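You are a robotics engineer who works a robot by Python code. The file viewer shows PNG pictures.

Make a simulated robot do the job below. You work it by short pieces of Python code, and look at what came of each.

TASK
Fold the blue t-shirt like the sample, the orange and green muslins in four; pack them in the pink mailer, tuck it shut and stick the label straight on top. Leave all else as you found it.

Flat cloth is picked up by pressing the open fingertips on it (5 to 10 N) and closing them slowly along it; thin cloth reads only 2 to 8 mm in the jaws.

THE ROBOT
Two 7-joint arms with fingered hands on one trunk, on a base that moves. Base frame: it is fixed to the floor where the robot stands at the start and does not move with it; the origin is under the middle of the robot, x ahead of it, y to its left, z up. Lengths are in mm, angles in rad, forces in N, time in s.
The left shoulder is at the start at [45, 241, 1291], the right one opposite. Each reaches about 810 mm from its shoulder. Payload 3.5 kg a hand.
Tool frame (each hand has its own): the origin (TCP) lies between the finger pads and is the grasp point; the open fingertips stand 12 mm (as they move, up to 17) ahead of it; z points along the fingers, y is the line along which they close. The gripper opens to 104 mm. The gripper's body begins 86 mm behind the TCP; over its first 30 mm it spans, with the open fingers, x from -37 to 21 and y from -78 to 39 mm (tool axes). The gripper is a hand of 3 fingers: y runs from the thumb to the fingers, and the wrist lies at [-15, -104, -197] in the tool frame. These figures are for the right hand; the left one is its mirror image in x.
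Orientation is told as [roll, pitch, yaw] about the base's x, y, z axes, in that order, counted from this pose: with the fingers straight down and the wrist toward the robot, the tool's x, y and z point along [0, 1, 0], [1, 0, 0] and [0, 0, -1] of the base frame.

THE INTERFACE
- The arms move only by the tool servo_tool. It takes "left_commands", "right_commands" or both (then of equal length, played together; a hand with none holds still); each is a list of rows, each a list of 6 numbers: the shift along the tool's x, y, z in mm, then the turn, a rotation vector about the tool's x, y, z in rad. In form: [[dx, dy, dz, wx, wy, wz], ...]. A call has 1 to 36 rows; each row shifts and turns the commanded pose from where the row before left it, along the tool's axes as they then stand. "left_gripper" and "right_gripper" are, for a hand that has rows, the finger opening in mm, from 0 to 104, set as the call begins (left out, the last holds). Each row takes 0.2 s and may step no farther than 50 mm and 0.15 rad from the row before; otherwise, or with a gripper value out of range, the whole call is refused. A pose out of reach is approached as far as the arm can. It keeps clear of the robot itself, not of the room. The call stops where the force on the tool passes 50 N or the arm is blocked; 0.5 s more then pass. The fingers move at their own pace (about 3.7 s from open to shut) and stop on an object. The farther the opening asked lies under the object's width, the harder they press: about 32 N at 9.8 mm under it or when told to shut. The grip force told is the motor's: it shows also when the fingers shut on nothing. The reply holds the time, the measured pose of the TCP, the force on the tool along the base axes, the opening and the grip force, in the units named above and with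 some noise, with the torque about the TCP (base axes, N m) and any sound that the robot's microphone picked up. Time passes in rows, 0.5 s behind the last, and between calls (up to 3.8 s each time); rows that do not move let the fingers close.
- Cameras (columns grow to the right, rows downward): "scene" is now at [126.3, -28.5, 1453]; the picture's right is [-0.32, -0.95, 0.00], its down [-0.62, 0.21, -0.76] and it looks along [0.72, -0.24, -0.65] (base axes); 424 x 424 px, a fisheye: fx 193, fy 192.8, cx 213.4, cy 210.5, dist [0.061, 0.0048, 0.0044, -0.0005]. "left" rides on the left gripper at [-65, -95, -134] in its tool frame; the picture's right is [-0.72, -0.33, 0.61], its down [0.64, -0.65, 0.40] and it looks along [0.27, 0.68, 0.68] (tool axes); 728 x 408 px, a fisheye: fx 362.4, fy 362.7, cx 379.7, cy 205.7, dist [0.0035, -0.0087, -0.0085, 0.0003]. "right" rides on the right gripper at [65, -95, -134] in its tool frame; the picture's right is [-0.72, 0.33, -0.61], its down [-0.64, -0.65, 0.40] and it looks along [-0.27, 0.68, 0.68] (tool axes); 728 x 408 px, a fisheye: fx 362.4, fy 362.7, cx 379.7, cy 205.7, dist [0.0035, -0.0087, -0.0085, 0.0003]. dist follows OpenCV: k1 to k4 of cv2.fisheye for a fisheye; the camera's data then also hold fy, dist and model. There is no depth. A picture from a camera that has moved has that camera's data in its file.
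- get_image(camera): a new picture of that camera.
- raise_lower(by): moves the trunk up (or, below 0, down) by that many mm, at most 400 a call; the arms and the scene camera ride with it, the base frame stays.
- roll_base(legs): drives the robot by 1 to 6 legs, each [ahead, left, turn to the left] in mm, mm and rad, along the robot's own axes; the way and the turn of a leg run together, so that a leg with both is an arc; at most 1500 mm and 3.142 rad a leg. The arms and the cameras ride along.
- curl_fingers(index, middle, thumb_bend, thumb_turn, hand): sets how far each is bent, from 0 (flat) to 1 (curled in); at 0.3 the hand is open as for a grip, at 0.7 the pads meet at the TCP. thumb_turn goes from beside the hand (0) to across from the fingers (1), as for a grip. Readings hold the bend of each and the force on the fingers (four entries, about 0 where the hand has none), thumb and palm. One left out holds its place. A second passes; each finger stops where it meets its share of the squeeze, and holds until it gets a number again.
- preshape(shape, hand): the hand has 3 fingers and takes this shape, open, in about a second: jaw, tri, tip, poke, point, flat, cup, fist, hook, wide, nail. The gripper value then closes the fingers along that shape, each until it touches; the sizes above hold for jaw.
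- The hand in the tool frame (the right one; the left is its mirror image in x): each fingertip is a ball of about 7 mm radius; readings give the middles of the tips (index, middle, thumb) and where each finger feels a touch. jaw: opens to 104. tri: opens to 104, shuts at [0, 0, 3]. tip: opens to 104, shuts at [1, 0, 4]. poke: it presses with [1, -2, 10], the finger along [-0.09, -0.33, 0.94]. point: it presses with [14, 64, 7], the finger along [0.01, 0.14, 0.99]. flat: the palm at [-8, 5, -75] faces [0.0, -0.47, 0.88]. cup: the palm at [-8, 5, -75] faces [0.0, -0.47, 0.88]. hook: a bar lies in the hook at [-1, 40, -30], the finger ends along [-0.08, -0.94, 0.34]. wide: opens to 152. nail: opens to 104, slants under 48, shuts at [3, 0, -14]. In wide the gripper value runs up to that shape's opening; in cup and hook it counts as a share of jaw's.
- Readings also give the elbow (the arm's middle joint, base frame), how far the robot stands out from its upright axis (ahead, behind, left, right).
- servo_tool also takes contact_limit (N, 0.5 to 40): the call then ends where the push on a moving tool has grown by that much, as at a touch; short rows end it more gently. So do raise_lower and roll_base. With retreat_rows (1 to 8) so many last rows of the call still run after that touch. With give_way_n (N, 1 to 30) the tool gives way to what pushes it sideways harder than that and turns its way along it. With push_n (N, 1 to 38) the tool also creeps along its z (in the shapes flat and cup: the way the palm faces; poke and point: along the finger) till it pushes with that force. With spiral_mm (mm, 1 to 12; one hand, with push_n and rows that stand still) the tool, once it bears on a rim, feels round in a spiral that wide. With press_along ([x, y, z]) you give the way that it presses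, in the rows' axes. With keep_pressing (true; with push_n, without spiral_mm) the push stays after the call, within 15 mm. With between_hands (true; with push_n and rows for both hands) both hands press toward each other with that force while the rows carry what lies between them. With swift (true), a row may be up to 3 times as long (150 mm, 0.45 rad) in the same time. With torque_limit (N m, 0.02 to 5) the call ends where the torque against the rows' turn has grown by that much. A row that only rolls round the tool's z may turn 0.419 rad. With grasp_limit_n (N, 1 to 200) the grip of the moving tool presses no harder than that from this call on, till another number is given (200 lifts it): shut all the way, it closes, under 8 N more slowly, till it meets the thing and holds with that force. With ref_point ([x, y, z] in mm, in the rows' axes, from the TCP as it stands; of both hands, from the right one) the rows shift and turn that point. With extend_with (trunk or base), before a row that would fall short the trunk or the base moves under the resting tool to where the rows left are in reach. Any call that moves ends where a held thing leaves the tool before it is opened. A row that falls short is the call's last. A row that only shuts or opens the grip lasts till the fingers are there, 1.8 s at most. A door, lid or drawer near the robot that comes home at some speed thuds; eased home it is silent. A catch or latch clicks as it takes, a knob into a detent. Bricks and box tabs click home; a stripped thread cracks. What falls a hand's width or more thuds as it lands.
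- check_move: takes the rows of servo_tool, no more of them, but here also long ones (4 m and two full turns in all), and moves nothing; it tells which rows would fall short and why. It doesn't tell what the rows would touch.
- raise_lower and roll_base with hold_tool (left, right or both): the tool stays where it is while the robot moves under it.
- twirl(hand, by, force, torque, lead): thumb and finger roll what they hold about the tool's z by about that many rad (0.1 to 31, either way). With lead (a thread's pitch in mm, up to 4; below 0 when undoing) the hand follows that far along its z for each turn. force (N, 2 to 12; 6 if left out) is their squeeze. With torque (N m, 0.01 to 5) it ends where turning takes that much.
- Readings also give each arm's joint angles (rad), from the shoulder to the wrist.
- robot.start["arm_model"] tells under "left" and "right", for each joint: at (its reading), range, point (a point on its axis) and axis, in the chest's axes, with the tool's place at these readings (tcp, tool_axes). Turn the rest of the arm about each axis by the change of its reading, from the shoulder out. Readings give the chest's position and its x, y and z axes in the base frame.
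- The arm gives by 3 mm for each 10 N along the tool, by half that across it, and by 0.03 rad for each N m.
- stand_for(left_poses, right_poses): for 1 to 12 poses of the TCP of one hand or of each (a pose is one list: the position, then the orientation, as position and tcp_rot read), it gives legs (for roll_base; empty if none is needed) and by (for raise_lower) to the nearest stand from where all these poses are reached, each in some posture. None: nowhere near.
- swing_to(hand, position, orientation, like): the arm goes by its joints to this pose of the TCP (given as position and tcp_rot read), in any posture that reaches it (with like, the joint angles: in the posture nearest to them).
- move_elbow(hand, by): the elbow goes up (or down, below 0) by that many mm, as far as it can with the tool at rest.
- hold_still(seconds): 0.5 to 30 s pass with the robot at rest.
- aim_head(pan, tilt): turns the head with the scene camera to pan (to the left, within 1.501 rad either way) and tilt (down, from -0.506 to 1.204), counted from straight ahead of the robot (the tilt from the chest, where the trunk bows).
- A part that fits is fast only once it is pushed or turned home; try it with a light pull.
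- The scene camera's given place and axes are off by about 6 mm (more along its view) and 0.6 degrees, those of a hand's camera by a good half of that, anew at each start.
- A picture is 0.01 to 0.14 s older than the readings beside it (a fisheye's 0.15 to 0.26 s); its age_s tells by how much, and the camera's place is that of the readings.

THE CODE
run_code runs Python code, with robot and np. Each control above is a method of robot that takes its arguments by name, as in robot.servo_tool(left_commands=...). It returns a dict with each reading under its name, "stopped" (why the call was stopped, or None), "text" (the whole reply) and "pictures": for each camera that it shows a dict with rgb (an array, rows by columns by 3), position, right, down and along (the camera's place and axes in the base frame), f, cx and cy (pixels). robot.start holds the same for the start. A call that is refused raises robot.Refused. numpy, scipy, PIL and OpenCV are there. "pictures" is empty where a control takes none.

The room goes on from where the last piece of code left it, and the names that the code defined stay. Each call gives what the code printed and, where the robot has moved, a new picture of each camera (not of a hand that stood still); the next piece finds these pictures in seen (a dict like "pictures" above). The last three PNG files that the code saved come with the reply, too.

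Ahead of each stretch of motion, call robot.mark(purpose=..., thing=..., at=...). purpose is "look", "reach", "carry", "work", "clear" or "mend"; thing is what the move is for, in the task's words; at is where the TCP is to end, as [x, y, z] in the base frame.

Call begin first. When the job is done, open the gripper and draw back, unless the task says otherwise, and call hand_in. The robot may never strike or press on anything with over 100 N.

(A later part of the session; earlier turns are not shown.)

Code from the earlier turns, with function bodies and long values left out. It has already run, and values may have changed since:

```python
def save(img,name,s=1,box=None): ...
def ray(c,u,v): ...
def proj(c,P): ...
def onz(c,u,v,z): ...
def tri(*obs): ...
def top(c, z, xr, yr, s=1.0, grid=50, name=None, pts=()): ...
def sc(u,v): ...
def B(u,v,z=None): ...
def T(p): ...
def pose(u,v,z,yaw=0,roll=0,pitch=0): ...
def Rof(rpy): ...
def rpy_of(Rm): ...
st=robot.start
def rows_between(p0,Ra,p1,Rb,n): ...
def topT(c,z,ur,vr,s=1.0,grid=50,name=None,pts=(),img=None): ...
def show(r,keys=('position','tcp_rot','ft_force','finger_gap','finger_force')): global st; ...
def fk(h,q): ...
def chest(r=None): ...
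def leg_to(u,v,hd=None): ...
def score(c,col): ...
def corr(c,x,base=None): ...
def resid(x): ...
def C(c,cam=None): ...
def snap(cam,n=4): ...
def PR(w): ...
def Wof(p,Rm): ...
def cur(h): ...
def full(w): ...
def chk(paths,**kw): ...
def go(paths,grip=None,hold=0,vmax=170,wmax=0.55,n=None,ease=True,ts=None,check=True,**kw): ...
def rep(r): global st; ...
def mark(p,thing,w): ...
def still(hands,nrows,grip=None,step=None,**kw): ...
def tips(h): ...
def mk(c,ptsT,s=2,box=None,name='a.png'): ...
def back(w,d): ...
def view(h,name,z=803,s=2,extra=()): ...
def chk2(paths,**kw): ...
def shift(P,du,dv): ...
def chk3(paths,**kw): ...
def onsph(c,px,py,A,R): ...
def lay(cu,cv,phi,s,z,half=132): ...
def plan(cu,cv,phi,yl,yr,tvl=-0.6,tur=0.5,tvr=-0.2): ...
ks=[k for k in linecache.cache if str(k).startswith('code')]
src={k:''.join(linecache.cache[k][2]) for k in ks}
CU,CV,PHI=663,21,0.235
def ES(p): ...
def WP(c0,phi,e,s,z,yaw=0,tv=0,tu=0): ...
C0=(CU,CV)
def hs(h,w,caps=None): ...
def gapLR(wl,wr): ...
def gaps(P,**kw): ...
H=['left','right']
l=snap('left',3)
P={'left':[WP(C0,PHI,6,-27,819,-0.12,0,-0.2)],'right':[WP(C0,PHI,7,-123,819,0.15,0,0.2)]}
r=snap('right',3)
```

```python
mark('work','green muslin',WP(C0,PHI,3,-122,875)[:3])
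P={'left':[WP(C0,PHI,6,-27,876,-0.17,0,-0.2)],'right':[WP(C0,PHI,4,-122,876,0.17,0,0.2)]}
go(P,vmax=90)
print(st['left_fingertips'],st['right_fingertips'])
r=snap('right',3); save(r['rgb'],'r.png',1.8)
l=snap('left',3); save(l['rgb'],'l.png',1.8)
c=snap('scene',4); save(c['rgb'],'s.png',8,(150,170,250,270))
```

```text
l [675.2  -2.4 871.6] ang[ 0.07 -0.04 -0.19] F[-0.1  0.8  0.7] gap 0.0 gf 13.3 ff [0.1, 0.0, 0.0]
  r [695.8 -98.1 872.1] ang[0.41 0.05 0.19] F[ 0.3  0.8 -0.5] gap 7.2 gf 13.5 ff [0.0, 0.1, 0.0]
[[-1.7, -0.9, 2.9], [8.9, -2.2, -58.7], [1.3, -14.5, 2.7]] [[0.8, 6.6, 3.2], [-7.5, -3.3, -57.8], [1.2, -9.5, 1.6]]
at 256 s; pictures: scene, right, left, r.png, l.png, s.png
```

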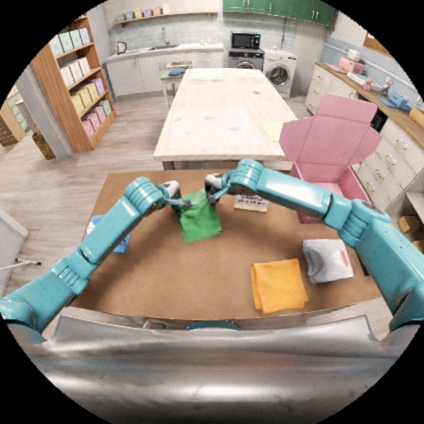

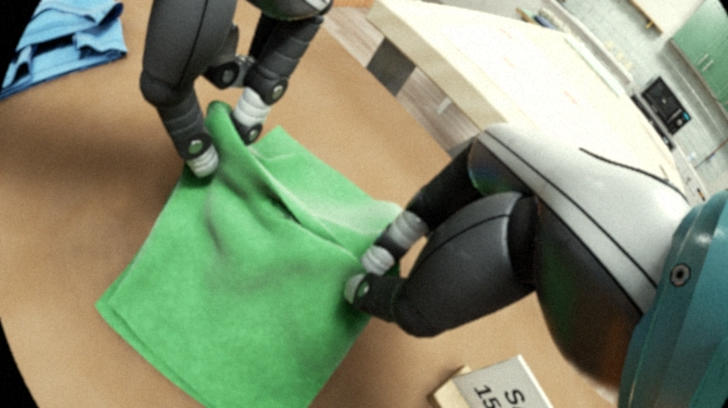

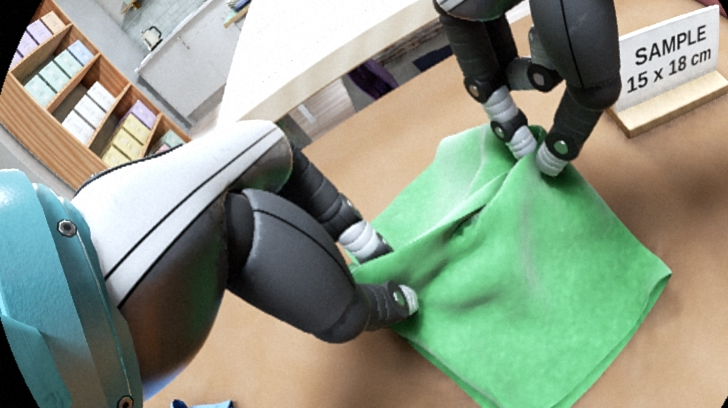

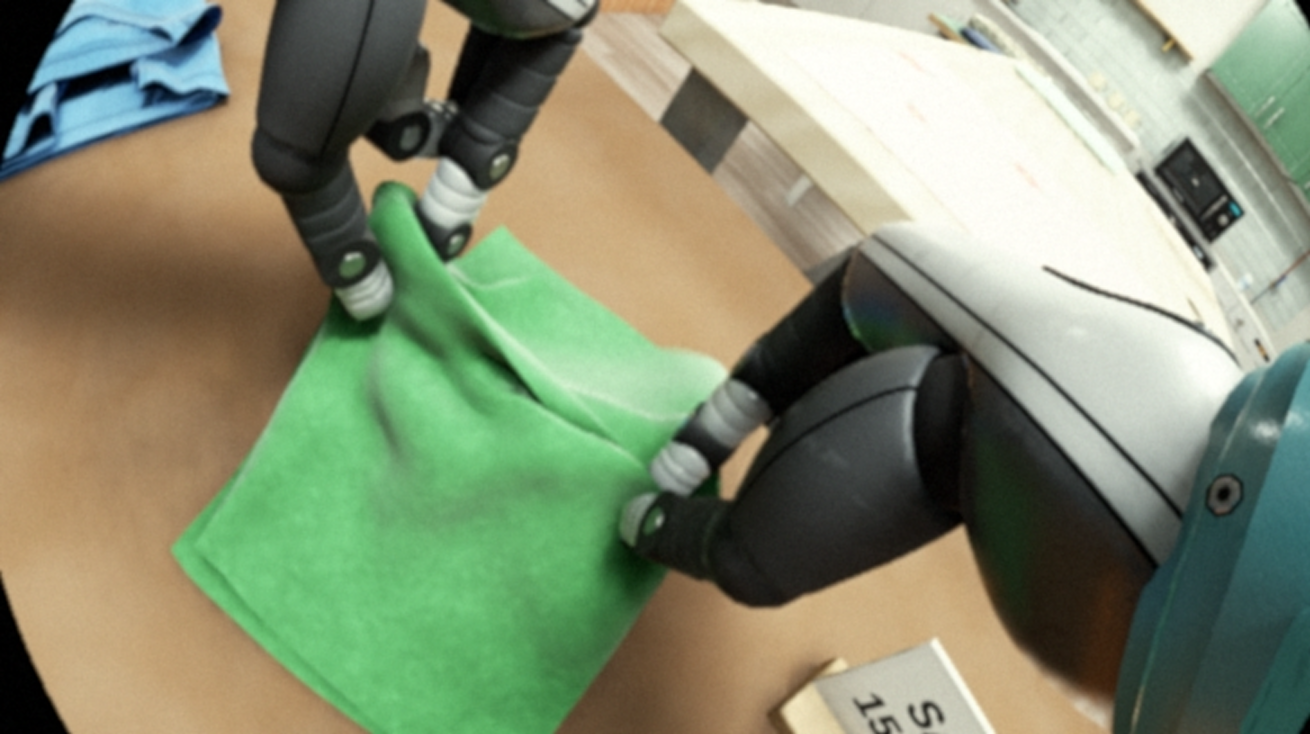

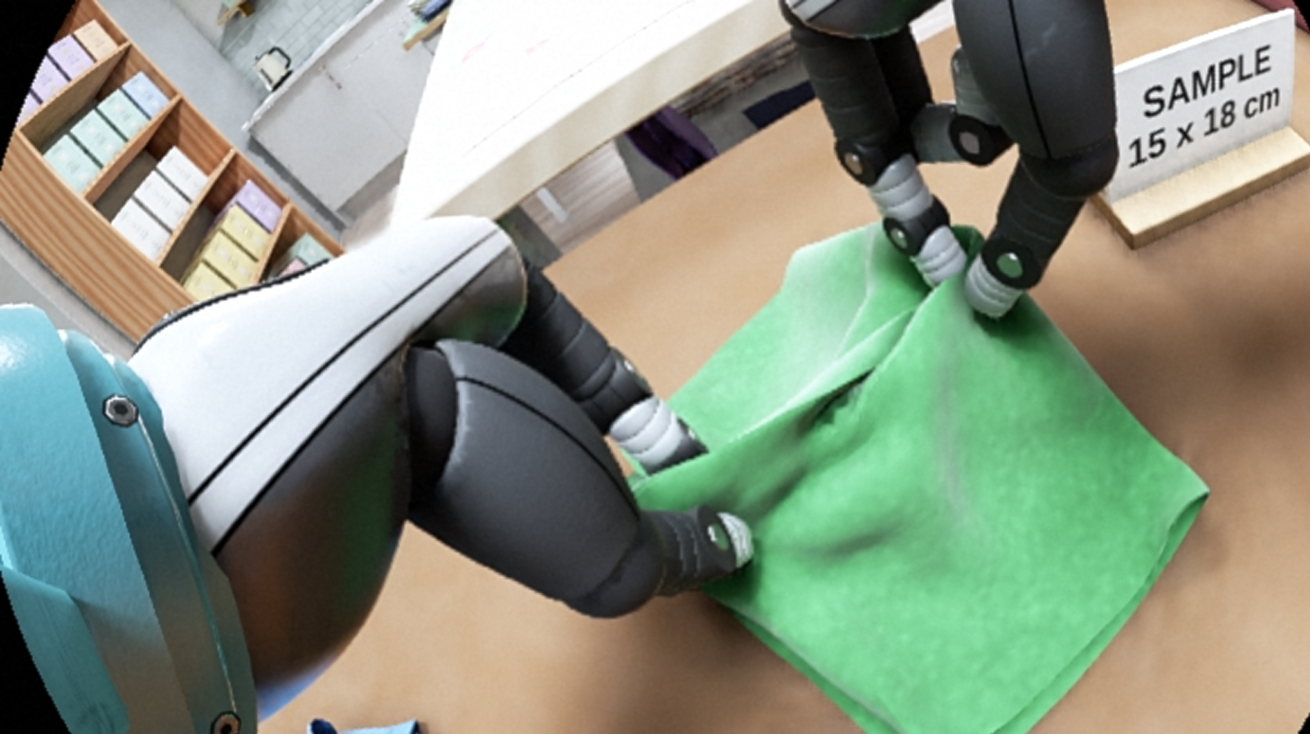

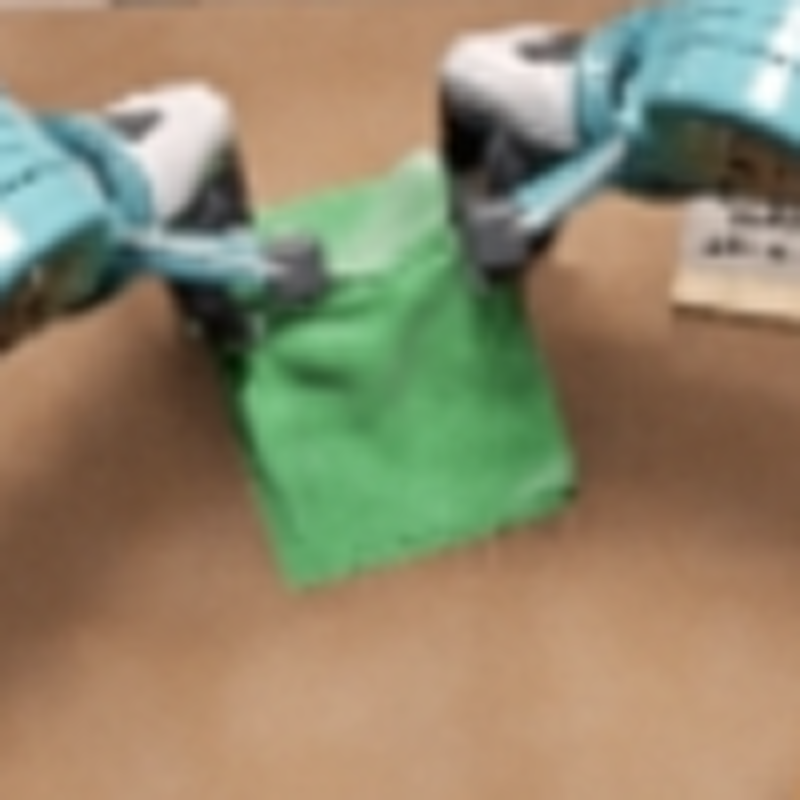

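```python
C1=(660,-60)
P={'left':[WP((680,-50),0.2,0,48,930,-0.18,-0.1,-0.2),WP(C1,0.1,0,48,1000,-0.18,-0.3,-0.2)],
   'right':[WP((680,-50),0.2,0,-48,930,0.18,-0.1,0.2),WP(C1,0.1,0,-48,1000,0.18,-0.3,0.2)]}
print(gaps(P),chk3(P))
mark('work','green muslin',P['right'][-1][:3])
go(P,vmax=120)
```

```text
[11, 11, 12, 13, 13, 13, 13] ok
  l [ 655.6  -12.4 1000.1] ang[-0.08 -0.32 -0.17] F[-0.   1.1 -1. ] gap 0.0 gf 12.1 ff [0.1, 0.0, 0.0]
  r [ 665.2 -108.1  999.9] ang[ 0.28 -0.28  0.23] F[ 1.1 -0.7 -0.5] gap 7.2 gf 13.2 ff [0.0, 0.0, 0.0]
at 258 s; pictures: scene, right, left
```

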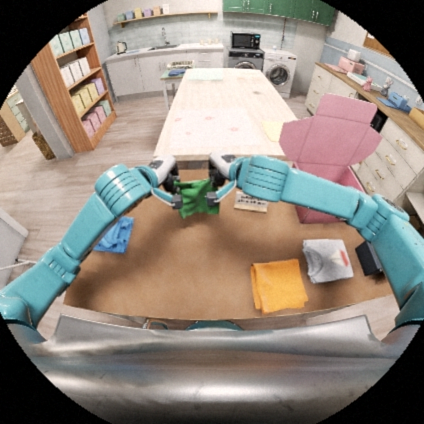

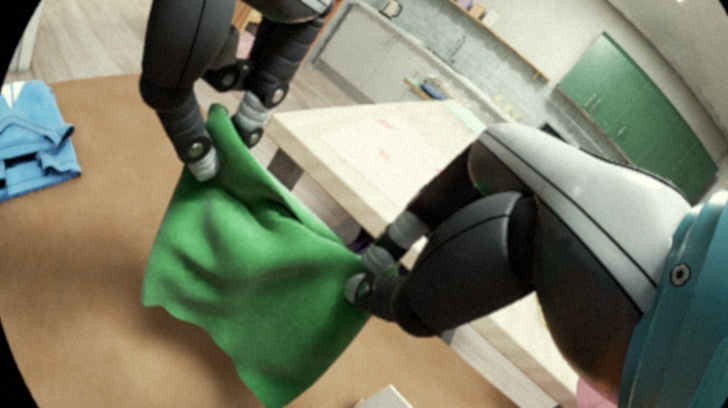

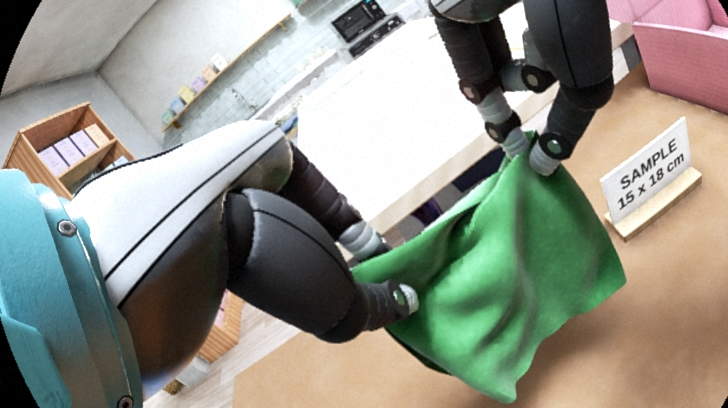

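```python
r=snap('right',3); save(r['rgb'],'r.png',1.8)
l=snap('left',3); save(l['rgb'],'l.png',1.8)
c=snap('scene',8); save(c['rgb'],'s.png',10,(155,140,250,245))
print(st['left_fingertips'],st['right_fingertips'])
```

```text
[[-1.7, -0.9, 2.9], [8.9, -2.2, -58.7], [1.3, -14.5, 2.7]] [[1.2, 6.8, 3.4], [-7.5, -3.3, -57.8], [1.2, -9.5, 1.6]]
at 259 s; pictures: r.png, l.png, s.png
```

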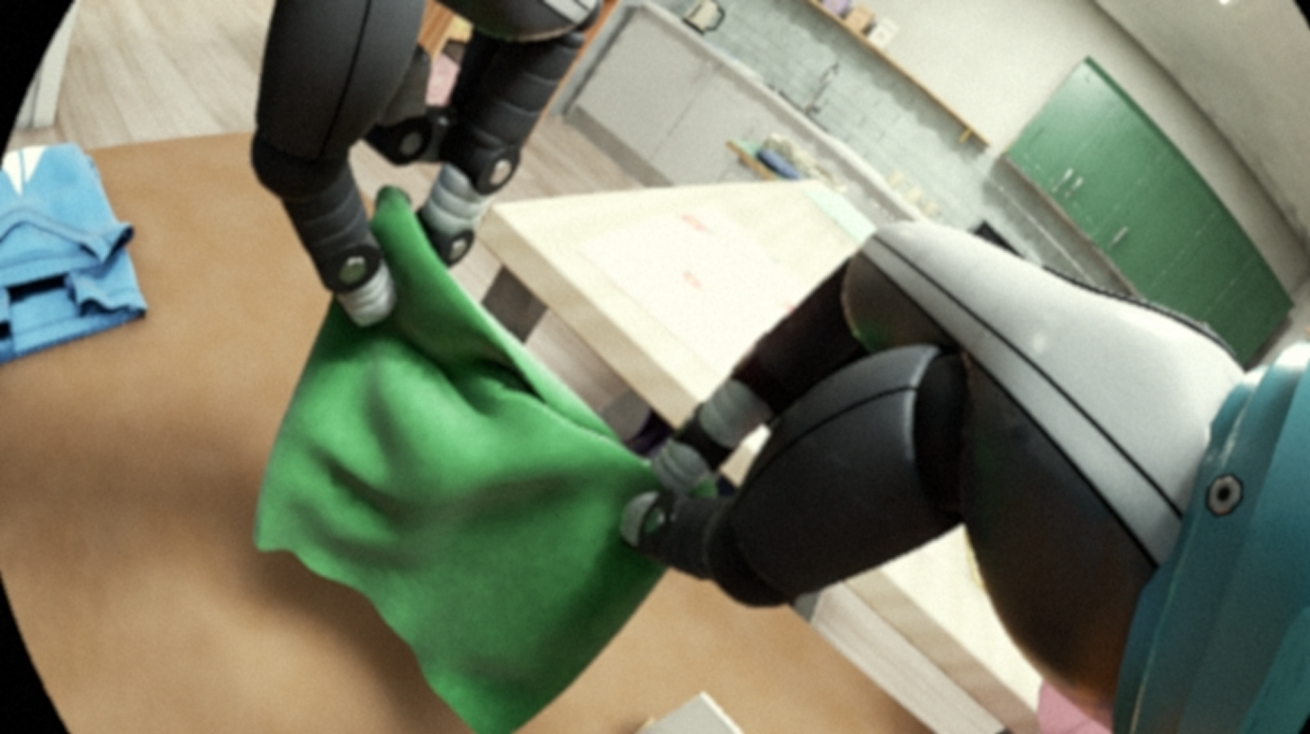

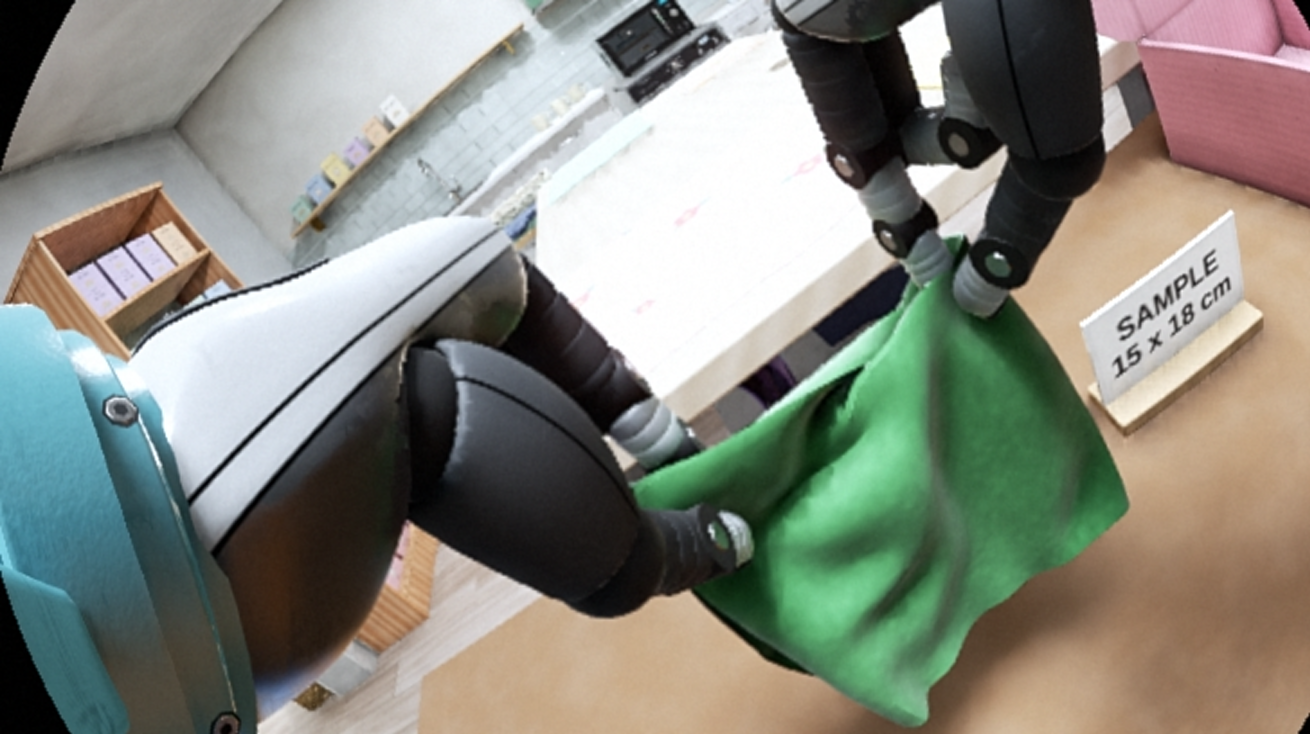

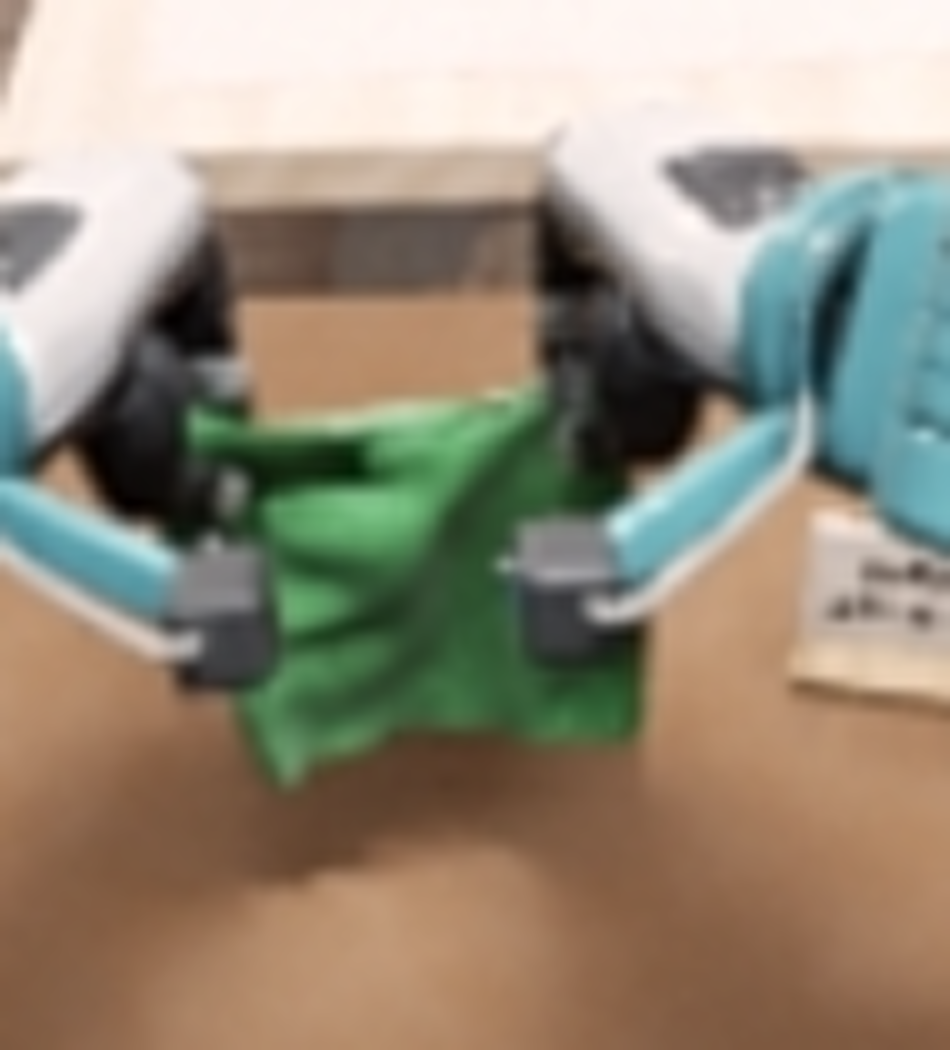

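```python
p,e=tri((r,258/1.8-.5,547/1.8-.5),(l,922/1.8-.5,723/1.8-.5),(c,155+290/10-.5,140+788/10-.5)); print(T(p),e)
p,e=tri((l,1128/1.8-.5,507/1.8-.5),(c,155+638/10-.5,140+738/10-.5)); print(T(p),e)
p,e=tri((r,392/1.8-.5,188/1.8-.5),(c,155+192/10-.5,140+420/10-.5)); print('pleat top',T(p),e)
print(T(onz(c,155+300/10,140+875/10,800)),T(onz(c,155+480/10,140+840/10,800)))
```

```text
[617.5006 -19.9606 888.5   ] [0.9 1.4 1.3]
[ 637.5274 -126.0697  884.2   ] [1. 1.]
pleat top [ 632.6303  -12.3751 1030.1   ] [1.1 1.1]
[639.0648 -13.0923 800.    ] [652.9481 -75.1904 800.    ]
at 259 s; pictures: none, as the robot has not moved
```

```python
def pair(u,v,z,half=48,phi=0,yaw=0.18,tv=0,ln=0.2,de=0):
    return WP((u,v),phi,de,half,z,-yaw,tv,-ln),WP((u,v),phi,-de,-half,z,yaw,tv,ln)
def PP(lst): return {'left':[a for a,b in lst],'right':[b for a,b in lst]}
P=PP([pair(575,-60,970,phi=.05,tv=-0.2),pair(545,-60,930,tv=-0.05,de=2),pair(592,-60,906,tv=0.05,de=2),pair(645,-60,876,tv=0.1,de=2),pair(690,-60,836,tv=0.12,de=2)])
print(gaps(P),chk3(P))
mark('work','green muslin',P['right'][-1][:3])
go(P,vmax=110)
r=snap('right',3); save(r['rgb'],'r.png',1.8)
l=snap('left',3); save(l['rgb'],'l.png',1.8)
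c=snap('scene',6); topT(c,808,(500,800),(-200,80),3,grid=50,name='t.png')
```

```text
[13, 13, 13, 13, 13, 13, 13, 13, 13, 13, 13, 13, 13] ok
  l [692.1 -12.7 836.1] ang[-0.19  0.12 -0.2 ] F[-0.7  0.8  1.9] gap 0.0 gf 13.1 ff [0.0, 0.1, 0.0]
  r [ 687.7 -108.3  835.3] ang[0.17 0.12 0.2 ] F[ 0.6  0.5 -0.4] gap 6.8 gf 13.6 ff [0.1, 0.0, 0.0]
at 264 s; pictures: scene, right, left, r.png, l.png, t.png
```

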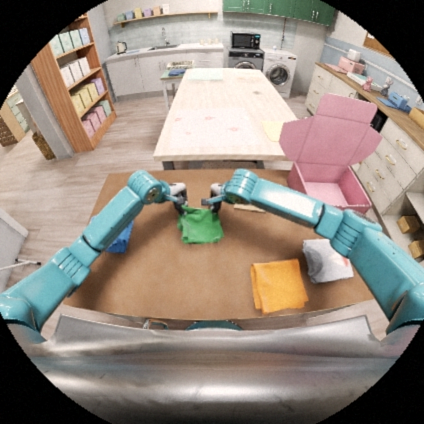

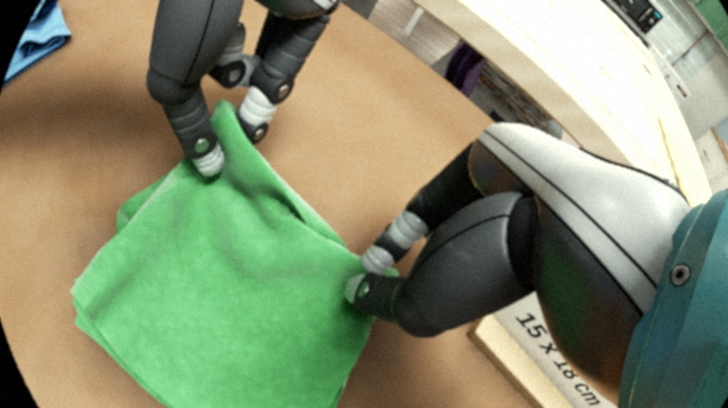

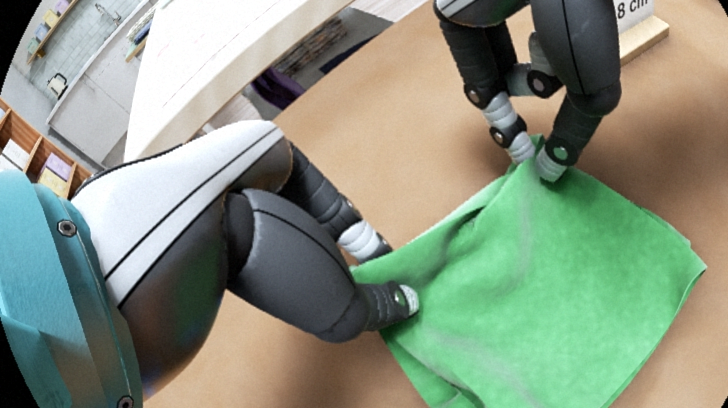

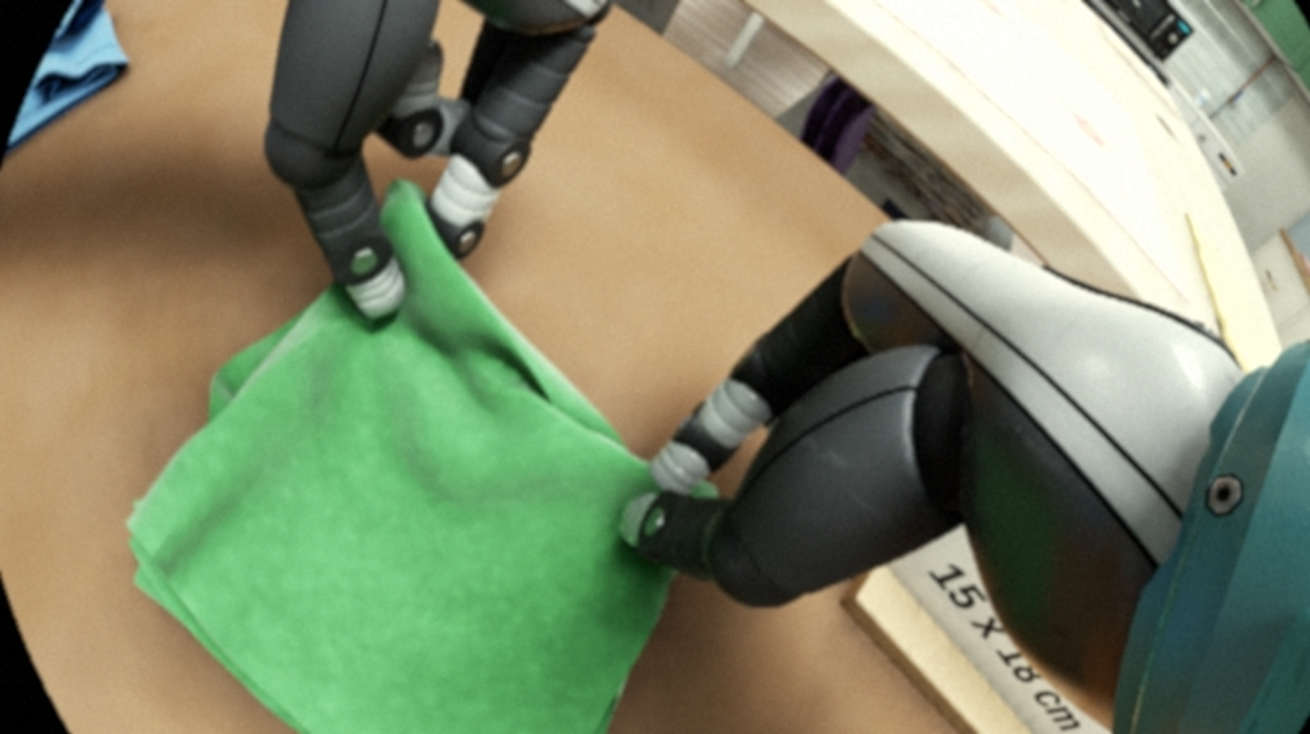

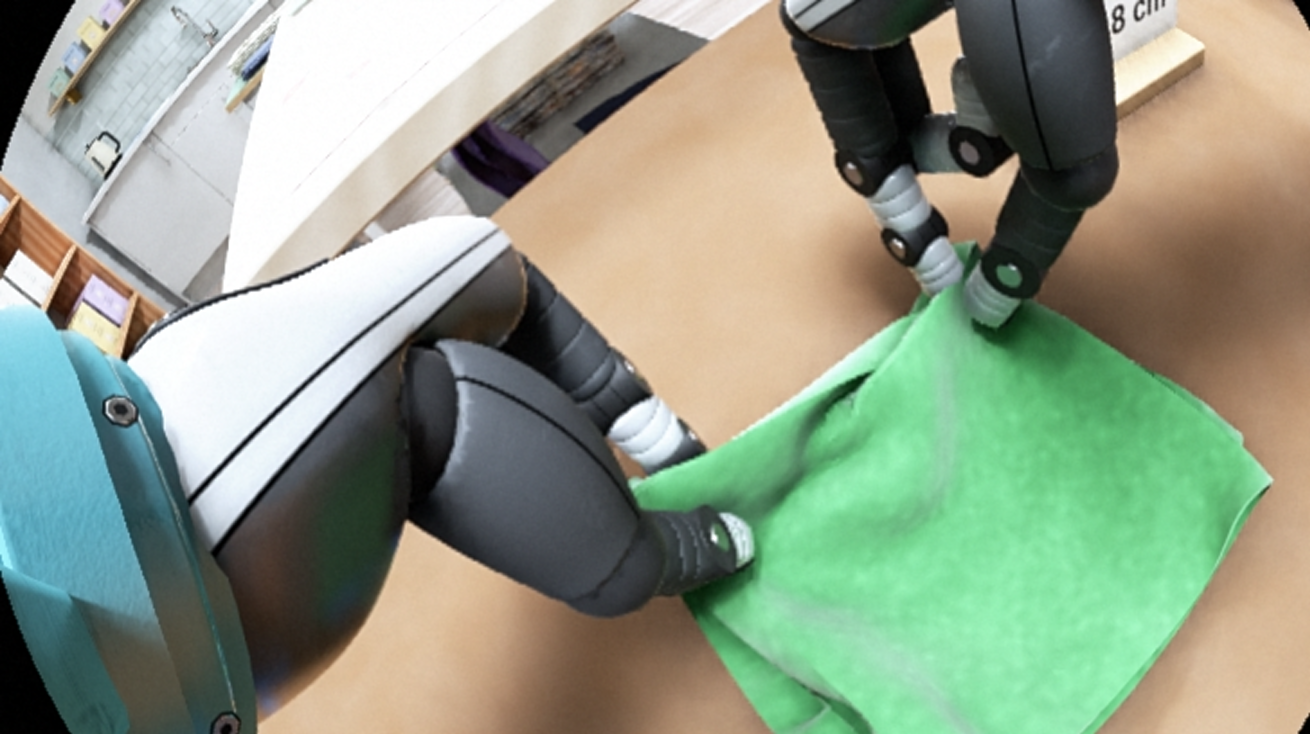

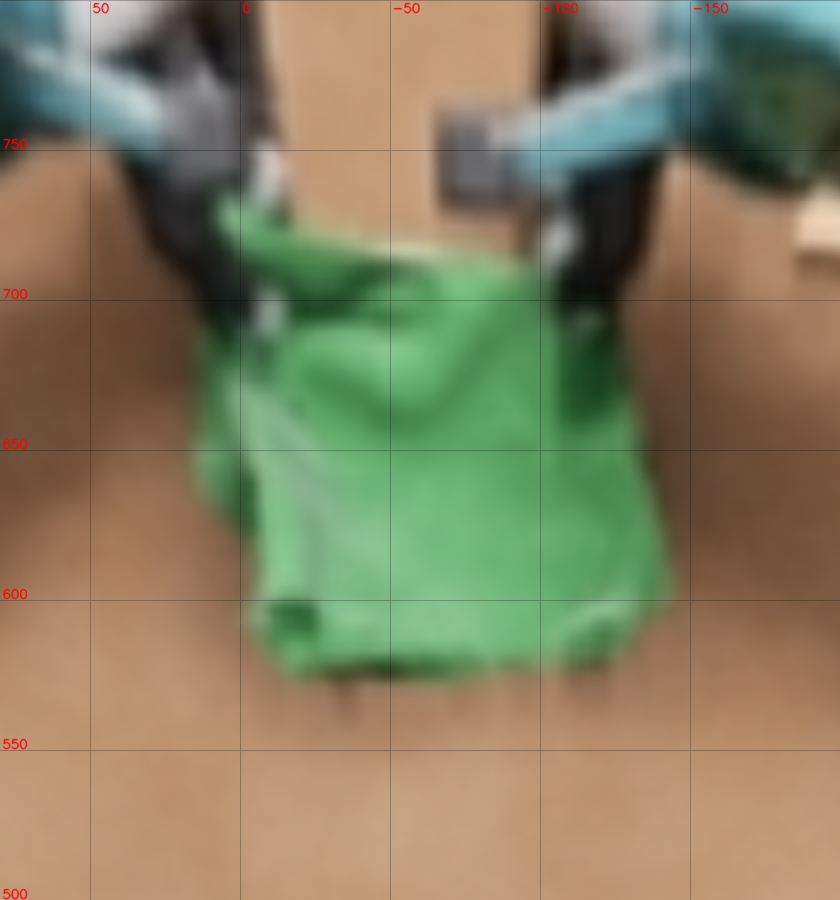

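```python
P=PP([pair(708,-60,824,tv=0.2,de=2)])
go(P,vmax=70)
mark('clear','green muslin',(735,-110,875))
still(H,4,grip={'left':34,'right':34})
P=PP([pair(726,-60,846,tv=0.2,half=50),pair(738,-60,885,tv=0.05,half=56)])
go(P,vmax=90)
r=snap('right',4); save(r['rgb'],'r.png',1.8)
l=snap('left',4); save(l['rgb'],'l.png',1.8)
c=snap('scene',8); topT(c,808,(520,800),(-200,80),3,grid=50,name='t.png')
```

```text
l [709.9 -11.6 823.8] ang[-0.17  0.2  -0.2 ] F[-0.   0.5  1.9] gap 0.0 gf 13.0 ff [0.1, 0.1, 0.1]
  r [ 706.  -108.8  824.9] ang[0.18 0.2  0.2 ] F[-0.2  1.2  0. ] gap 6.8 gf 12.4 ff [0.0, 0.1, 0.1]
  l [709.9 -11.4 823.7] ang[-0.17  0.2  -0.2 ] F[-0.3  1.   1.7] gap 31.2 gf 0.1 ff [0.0, 0.0, 0.1]
  r [ 706.1 -108.6  824.9] ang[0.18 0.2  0.2 ] F[ 0.4  0.8 -0.5] gap 35.0 gf 0.1 ff [0.0, 0.0, 0.1]
  l [738.2  -4.6 885. ] ang[-0.18  0.06 -0.21] F[0.3 1.2 0.7] gap 31.2 gf 0.1 ff [0.0, 0.0, 0.1]
  r [ 737.4 -115.6  884.3] ang[0.18 0.05 0.2 ] F[ 0.5  0.4 -0.6] gap 35.0 gf 0.1 ff [0.0, 0.1, 0.0]
at 269 s; pictures: scene, right, left, r.png, l.png, t.png
```

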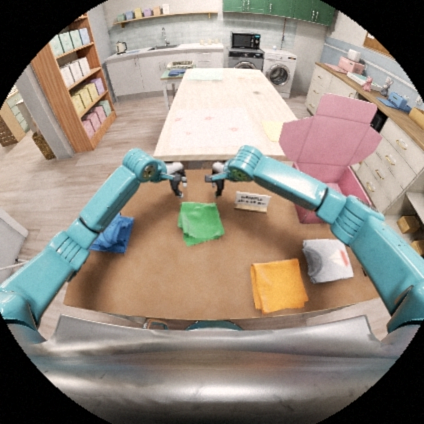

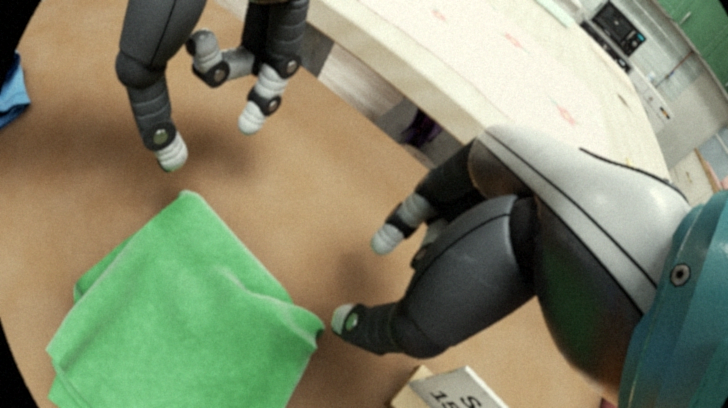

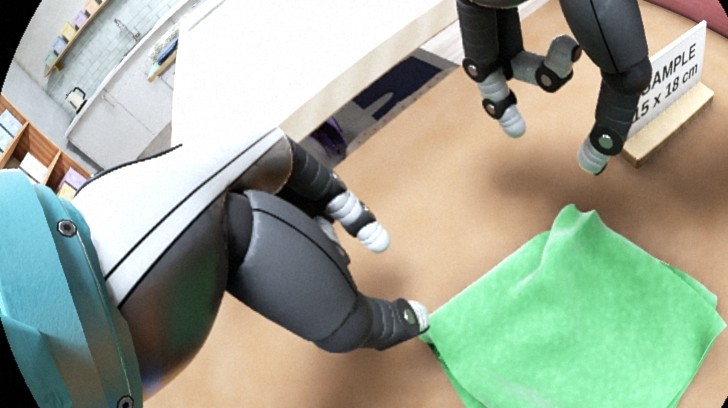

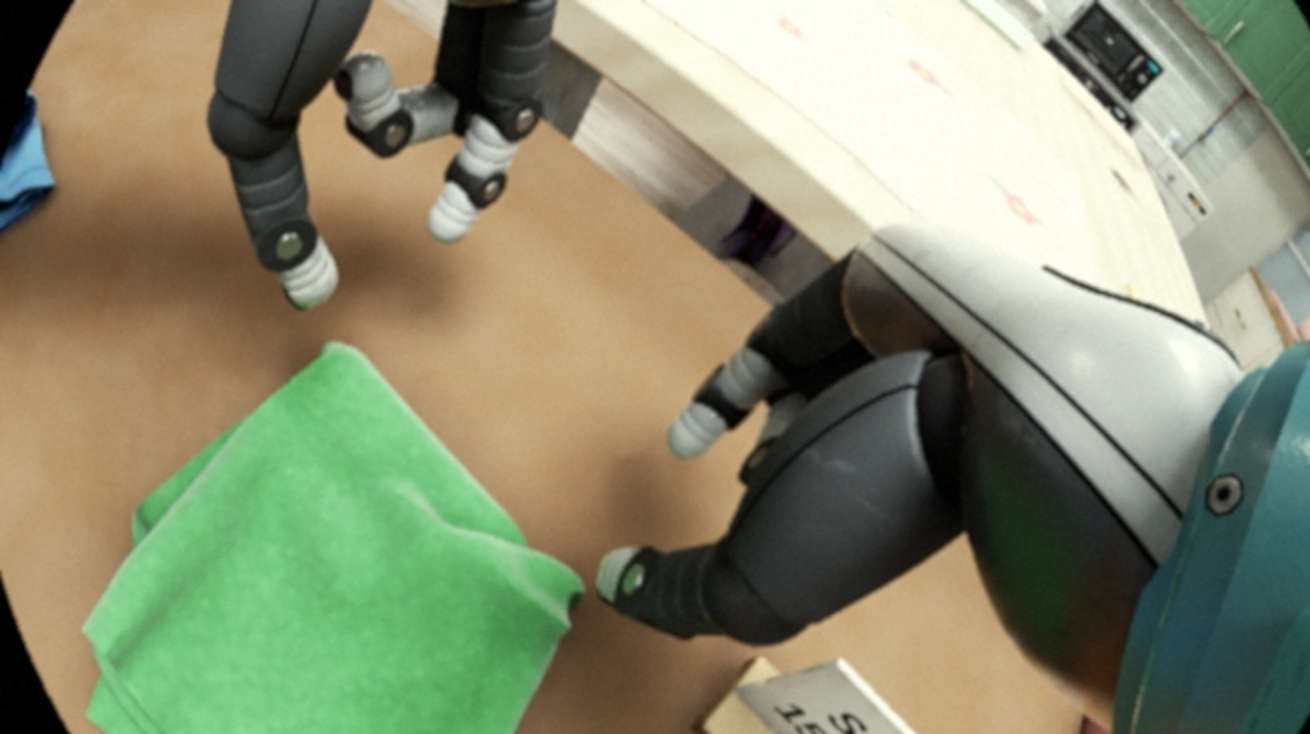

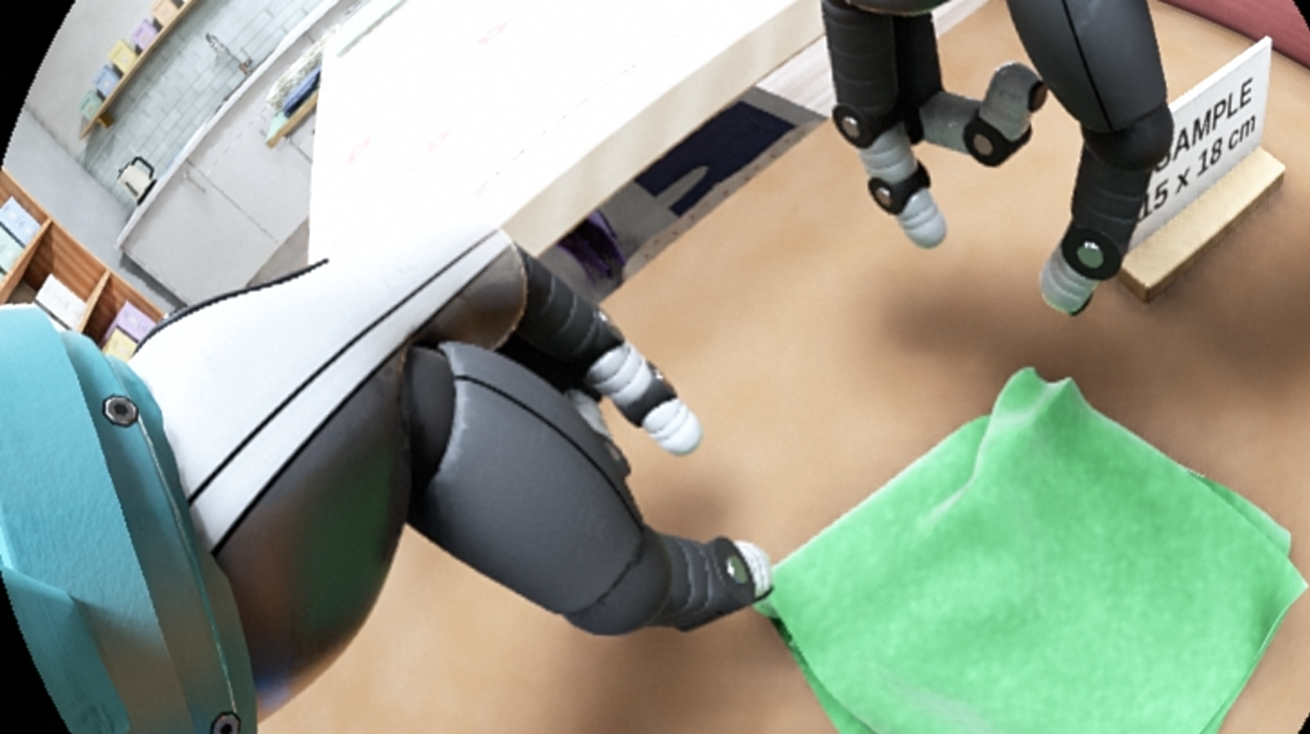

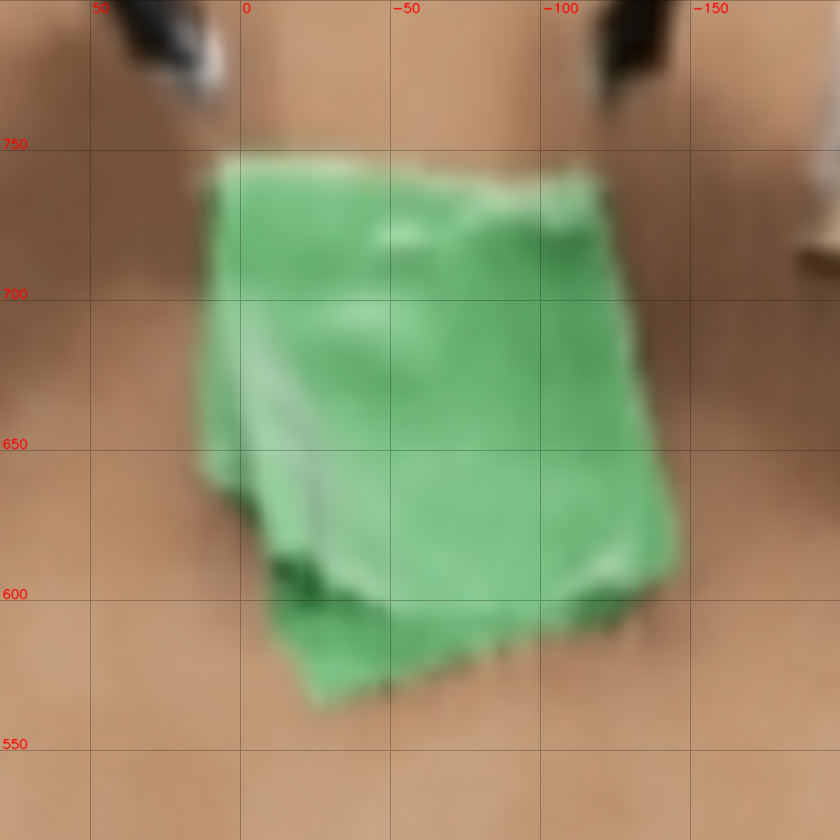

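```python
r=snap('right',8); c=snap('scene',12)
save(r['rgb'],'r.png',6,(20,230,190,408))
save(c['rgb'],'s.png',16,(170,195,232,252))
topT(r,804,(540,770),(-160,50),4.5,grid=20,name='tr.png')
```

```text
at 269 s; pictures: r.png, s.png, tr.png
```

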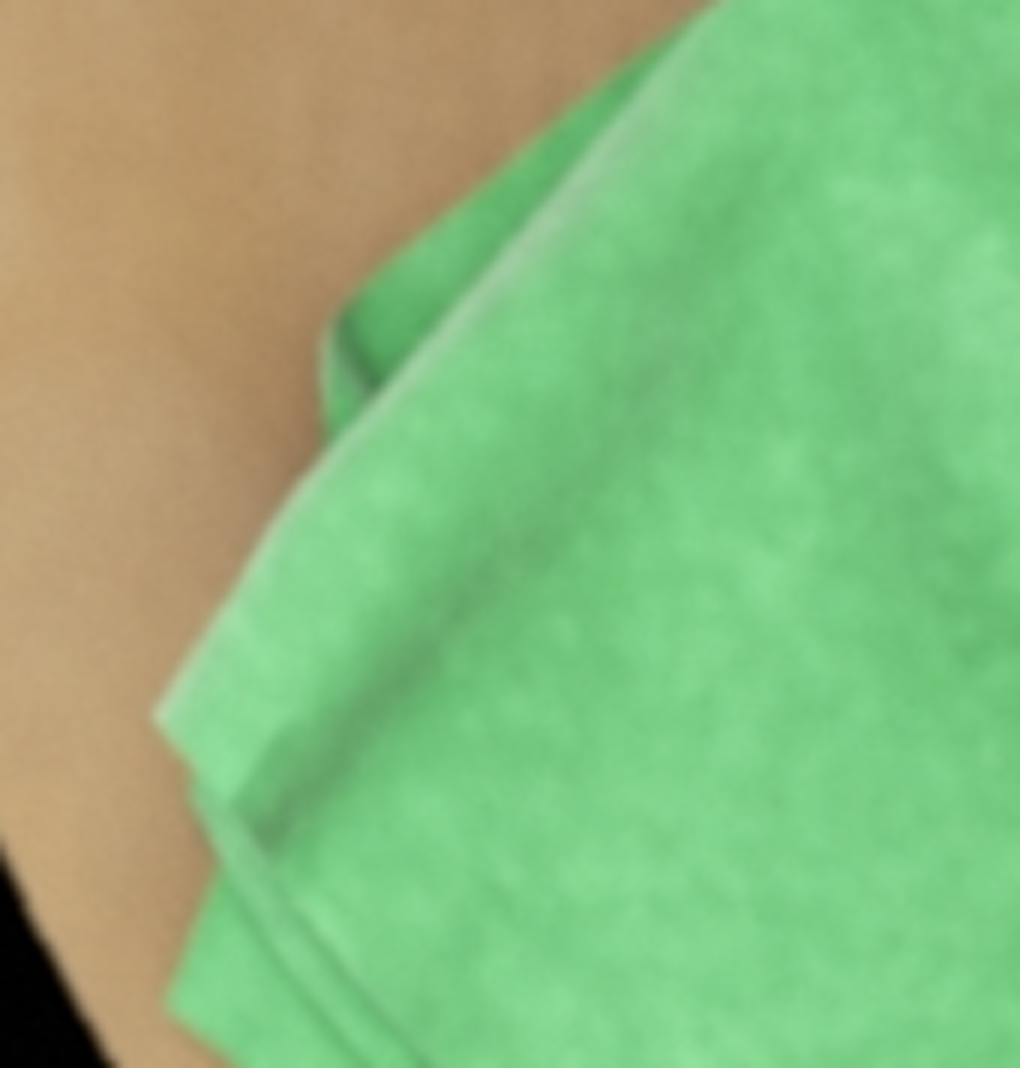

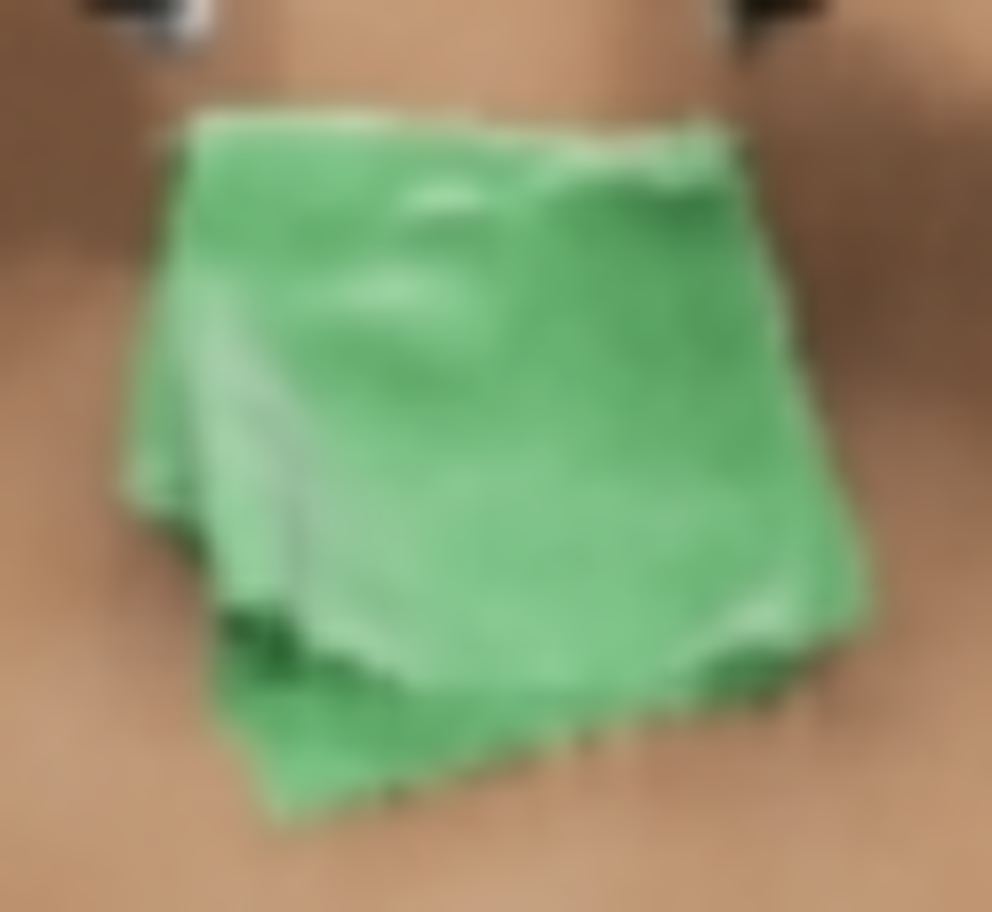

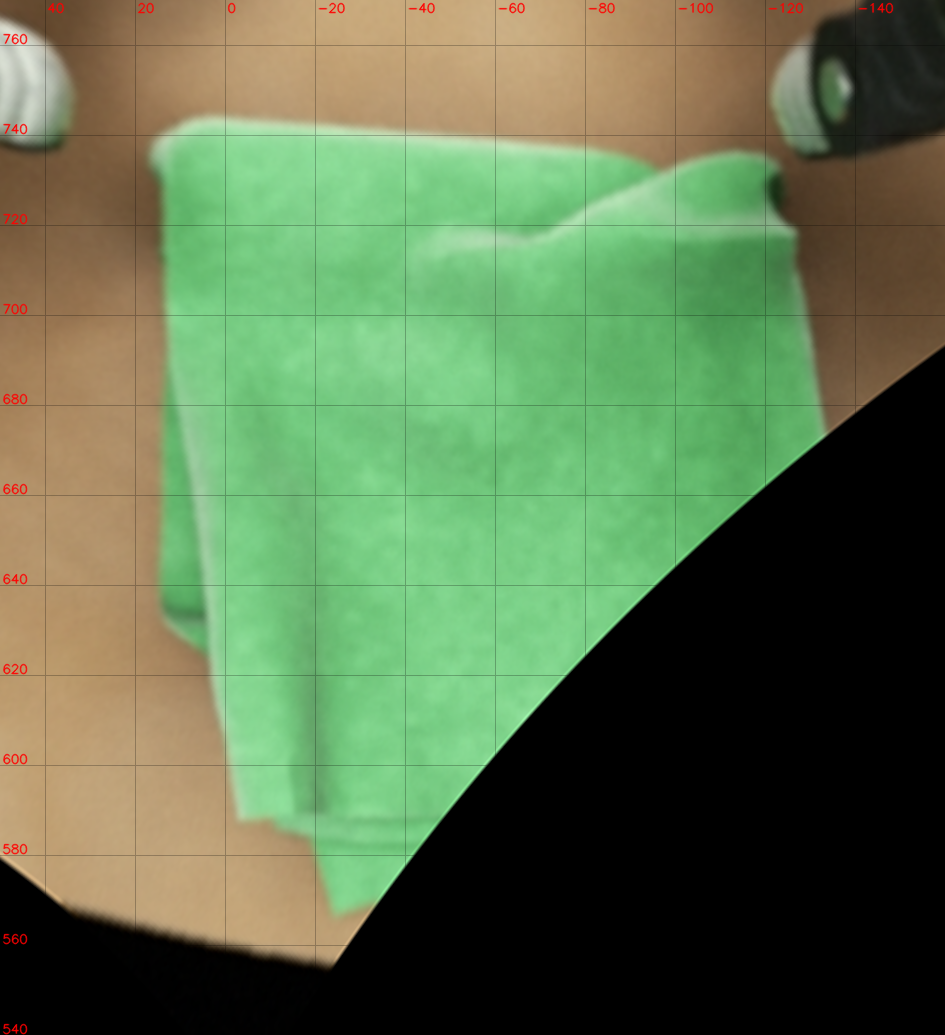

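```python
P={'left':[(680,0,895,-0.6,0,-0.1),(578,-40,858,-1.25,0,0)],'right':[(738,-125,890,0.2,0.03,0.2),(738,-135,895,0.2,0,0.2)]}
print(gaps(P),chk3(P))
mark('mend','green muslin',(578,-42,813))
go({'left':P['left']},vmax=150,wmax=0.7,grip={'left':23})
l=view('left','l.png',z=803,s=2)
l=snap('left',6); topT(l,804,(530,770),(-170,50),4,grid=20,name='tl.png')
```

```text
[29, 34, 45, 63, 81, 88, 82, 74, 67, 62, 60, 62, 64] ok
  l [578.3 -38.5 857. ] ang[-1.25  0.    0.  ] F[-0.5  0.3  0. ] gap 23.6 gf 0.0 ff [0.1, 0.1, 0.1]
  r [ 737.4 -115.5  884.3] ang[0.18 0.05 0.2 ] F[ 0.5  0.5 -0.6] gap 35.0 gf 0.2 ff [0.0, 0.1, 0.0]
left lands [[584.6, -56.5, 803.0], [571.5, -20.1, 803.0]]
at 271 s; pictures: scene, left, l.png, tl.png
```

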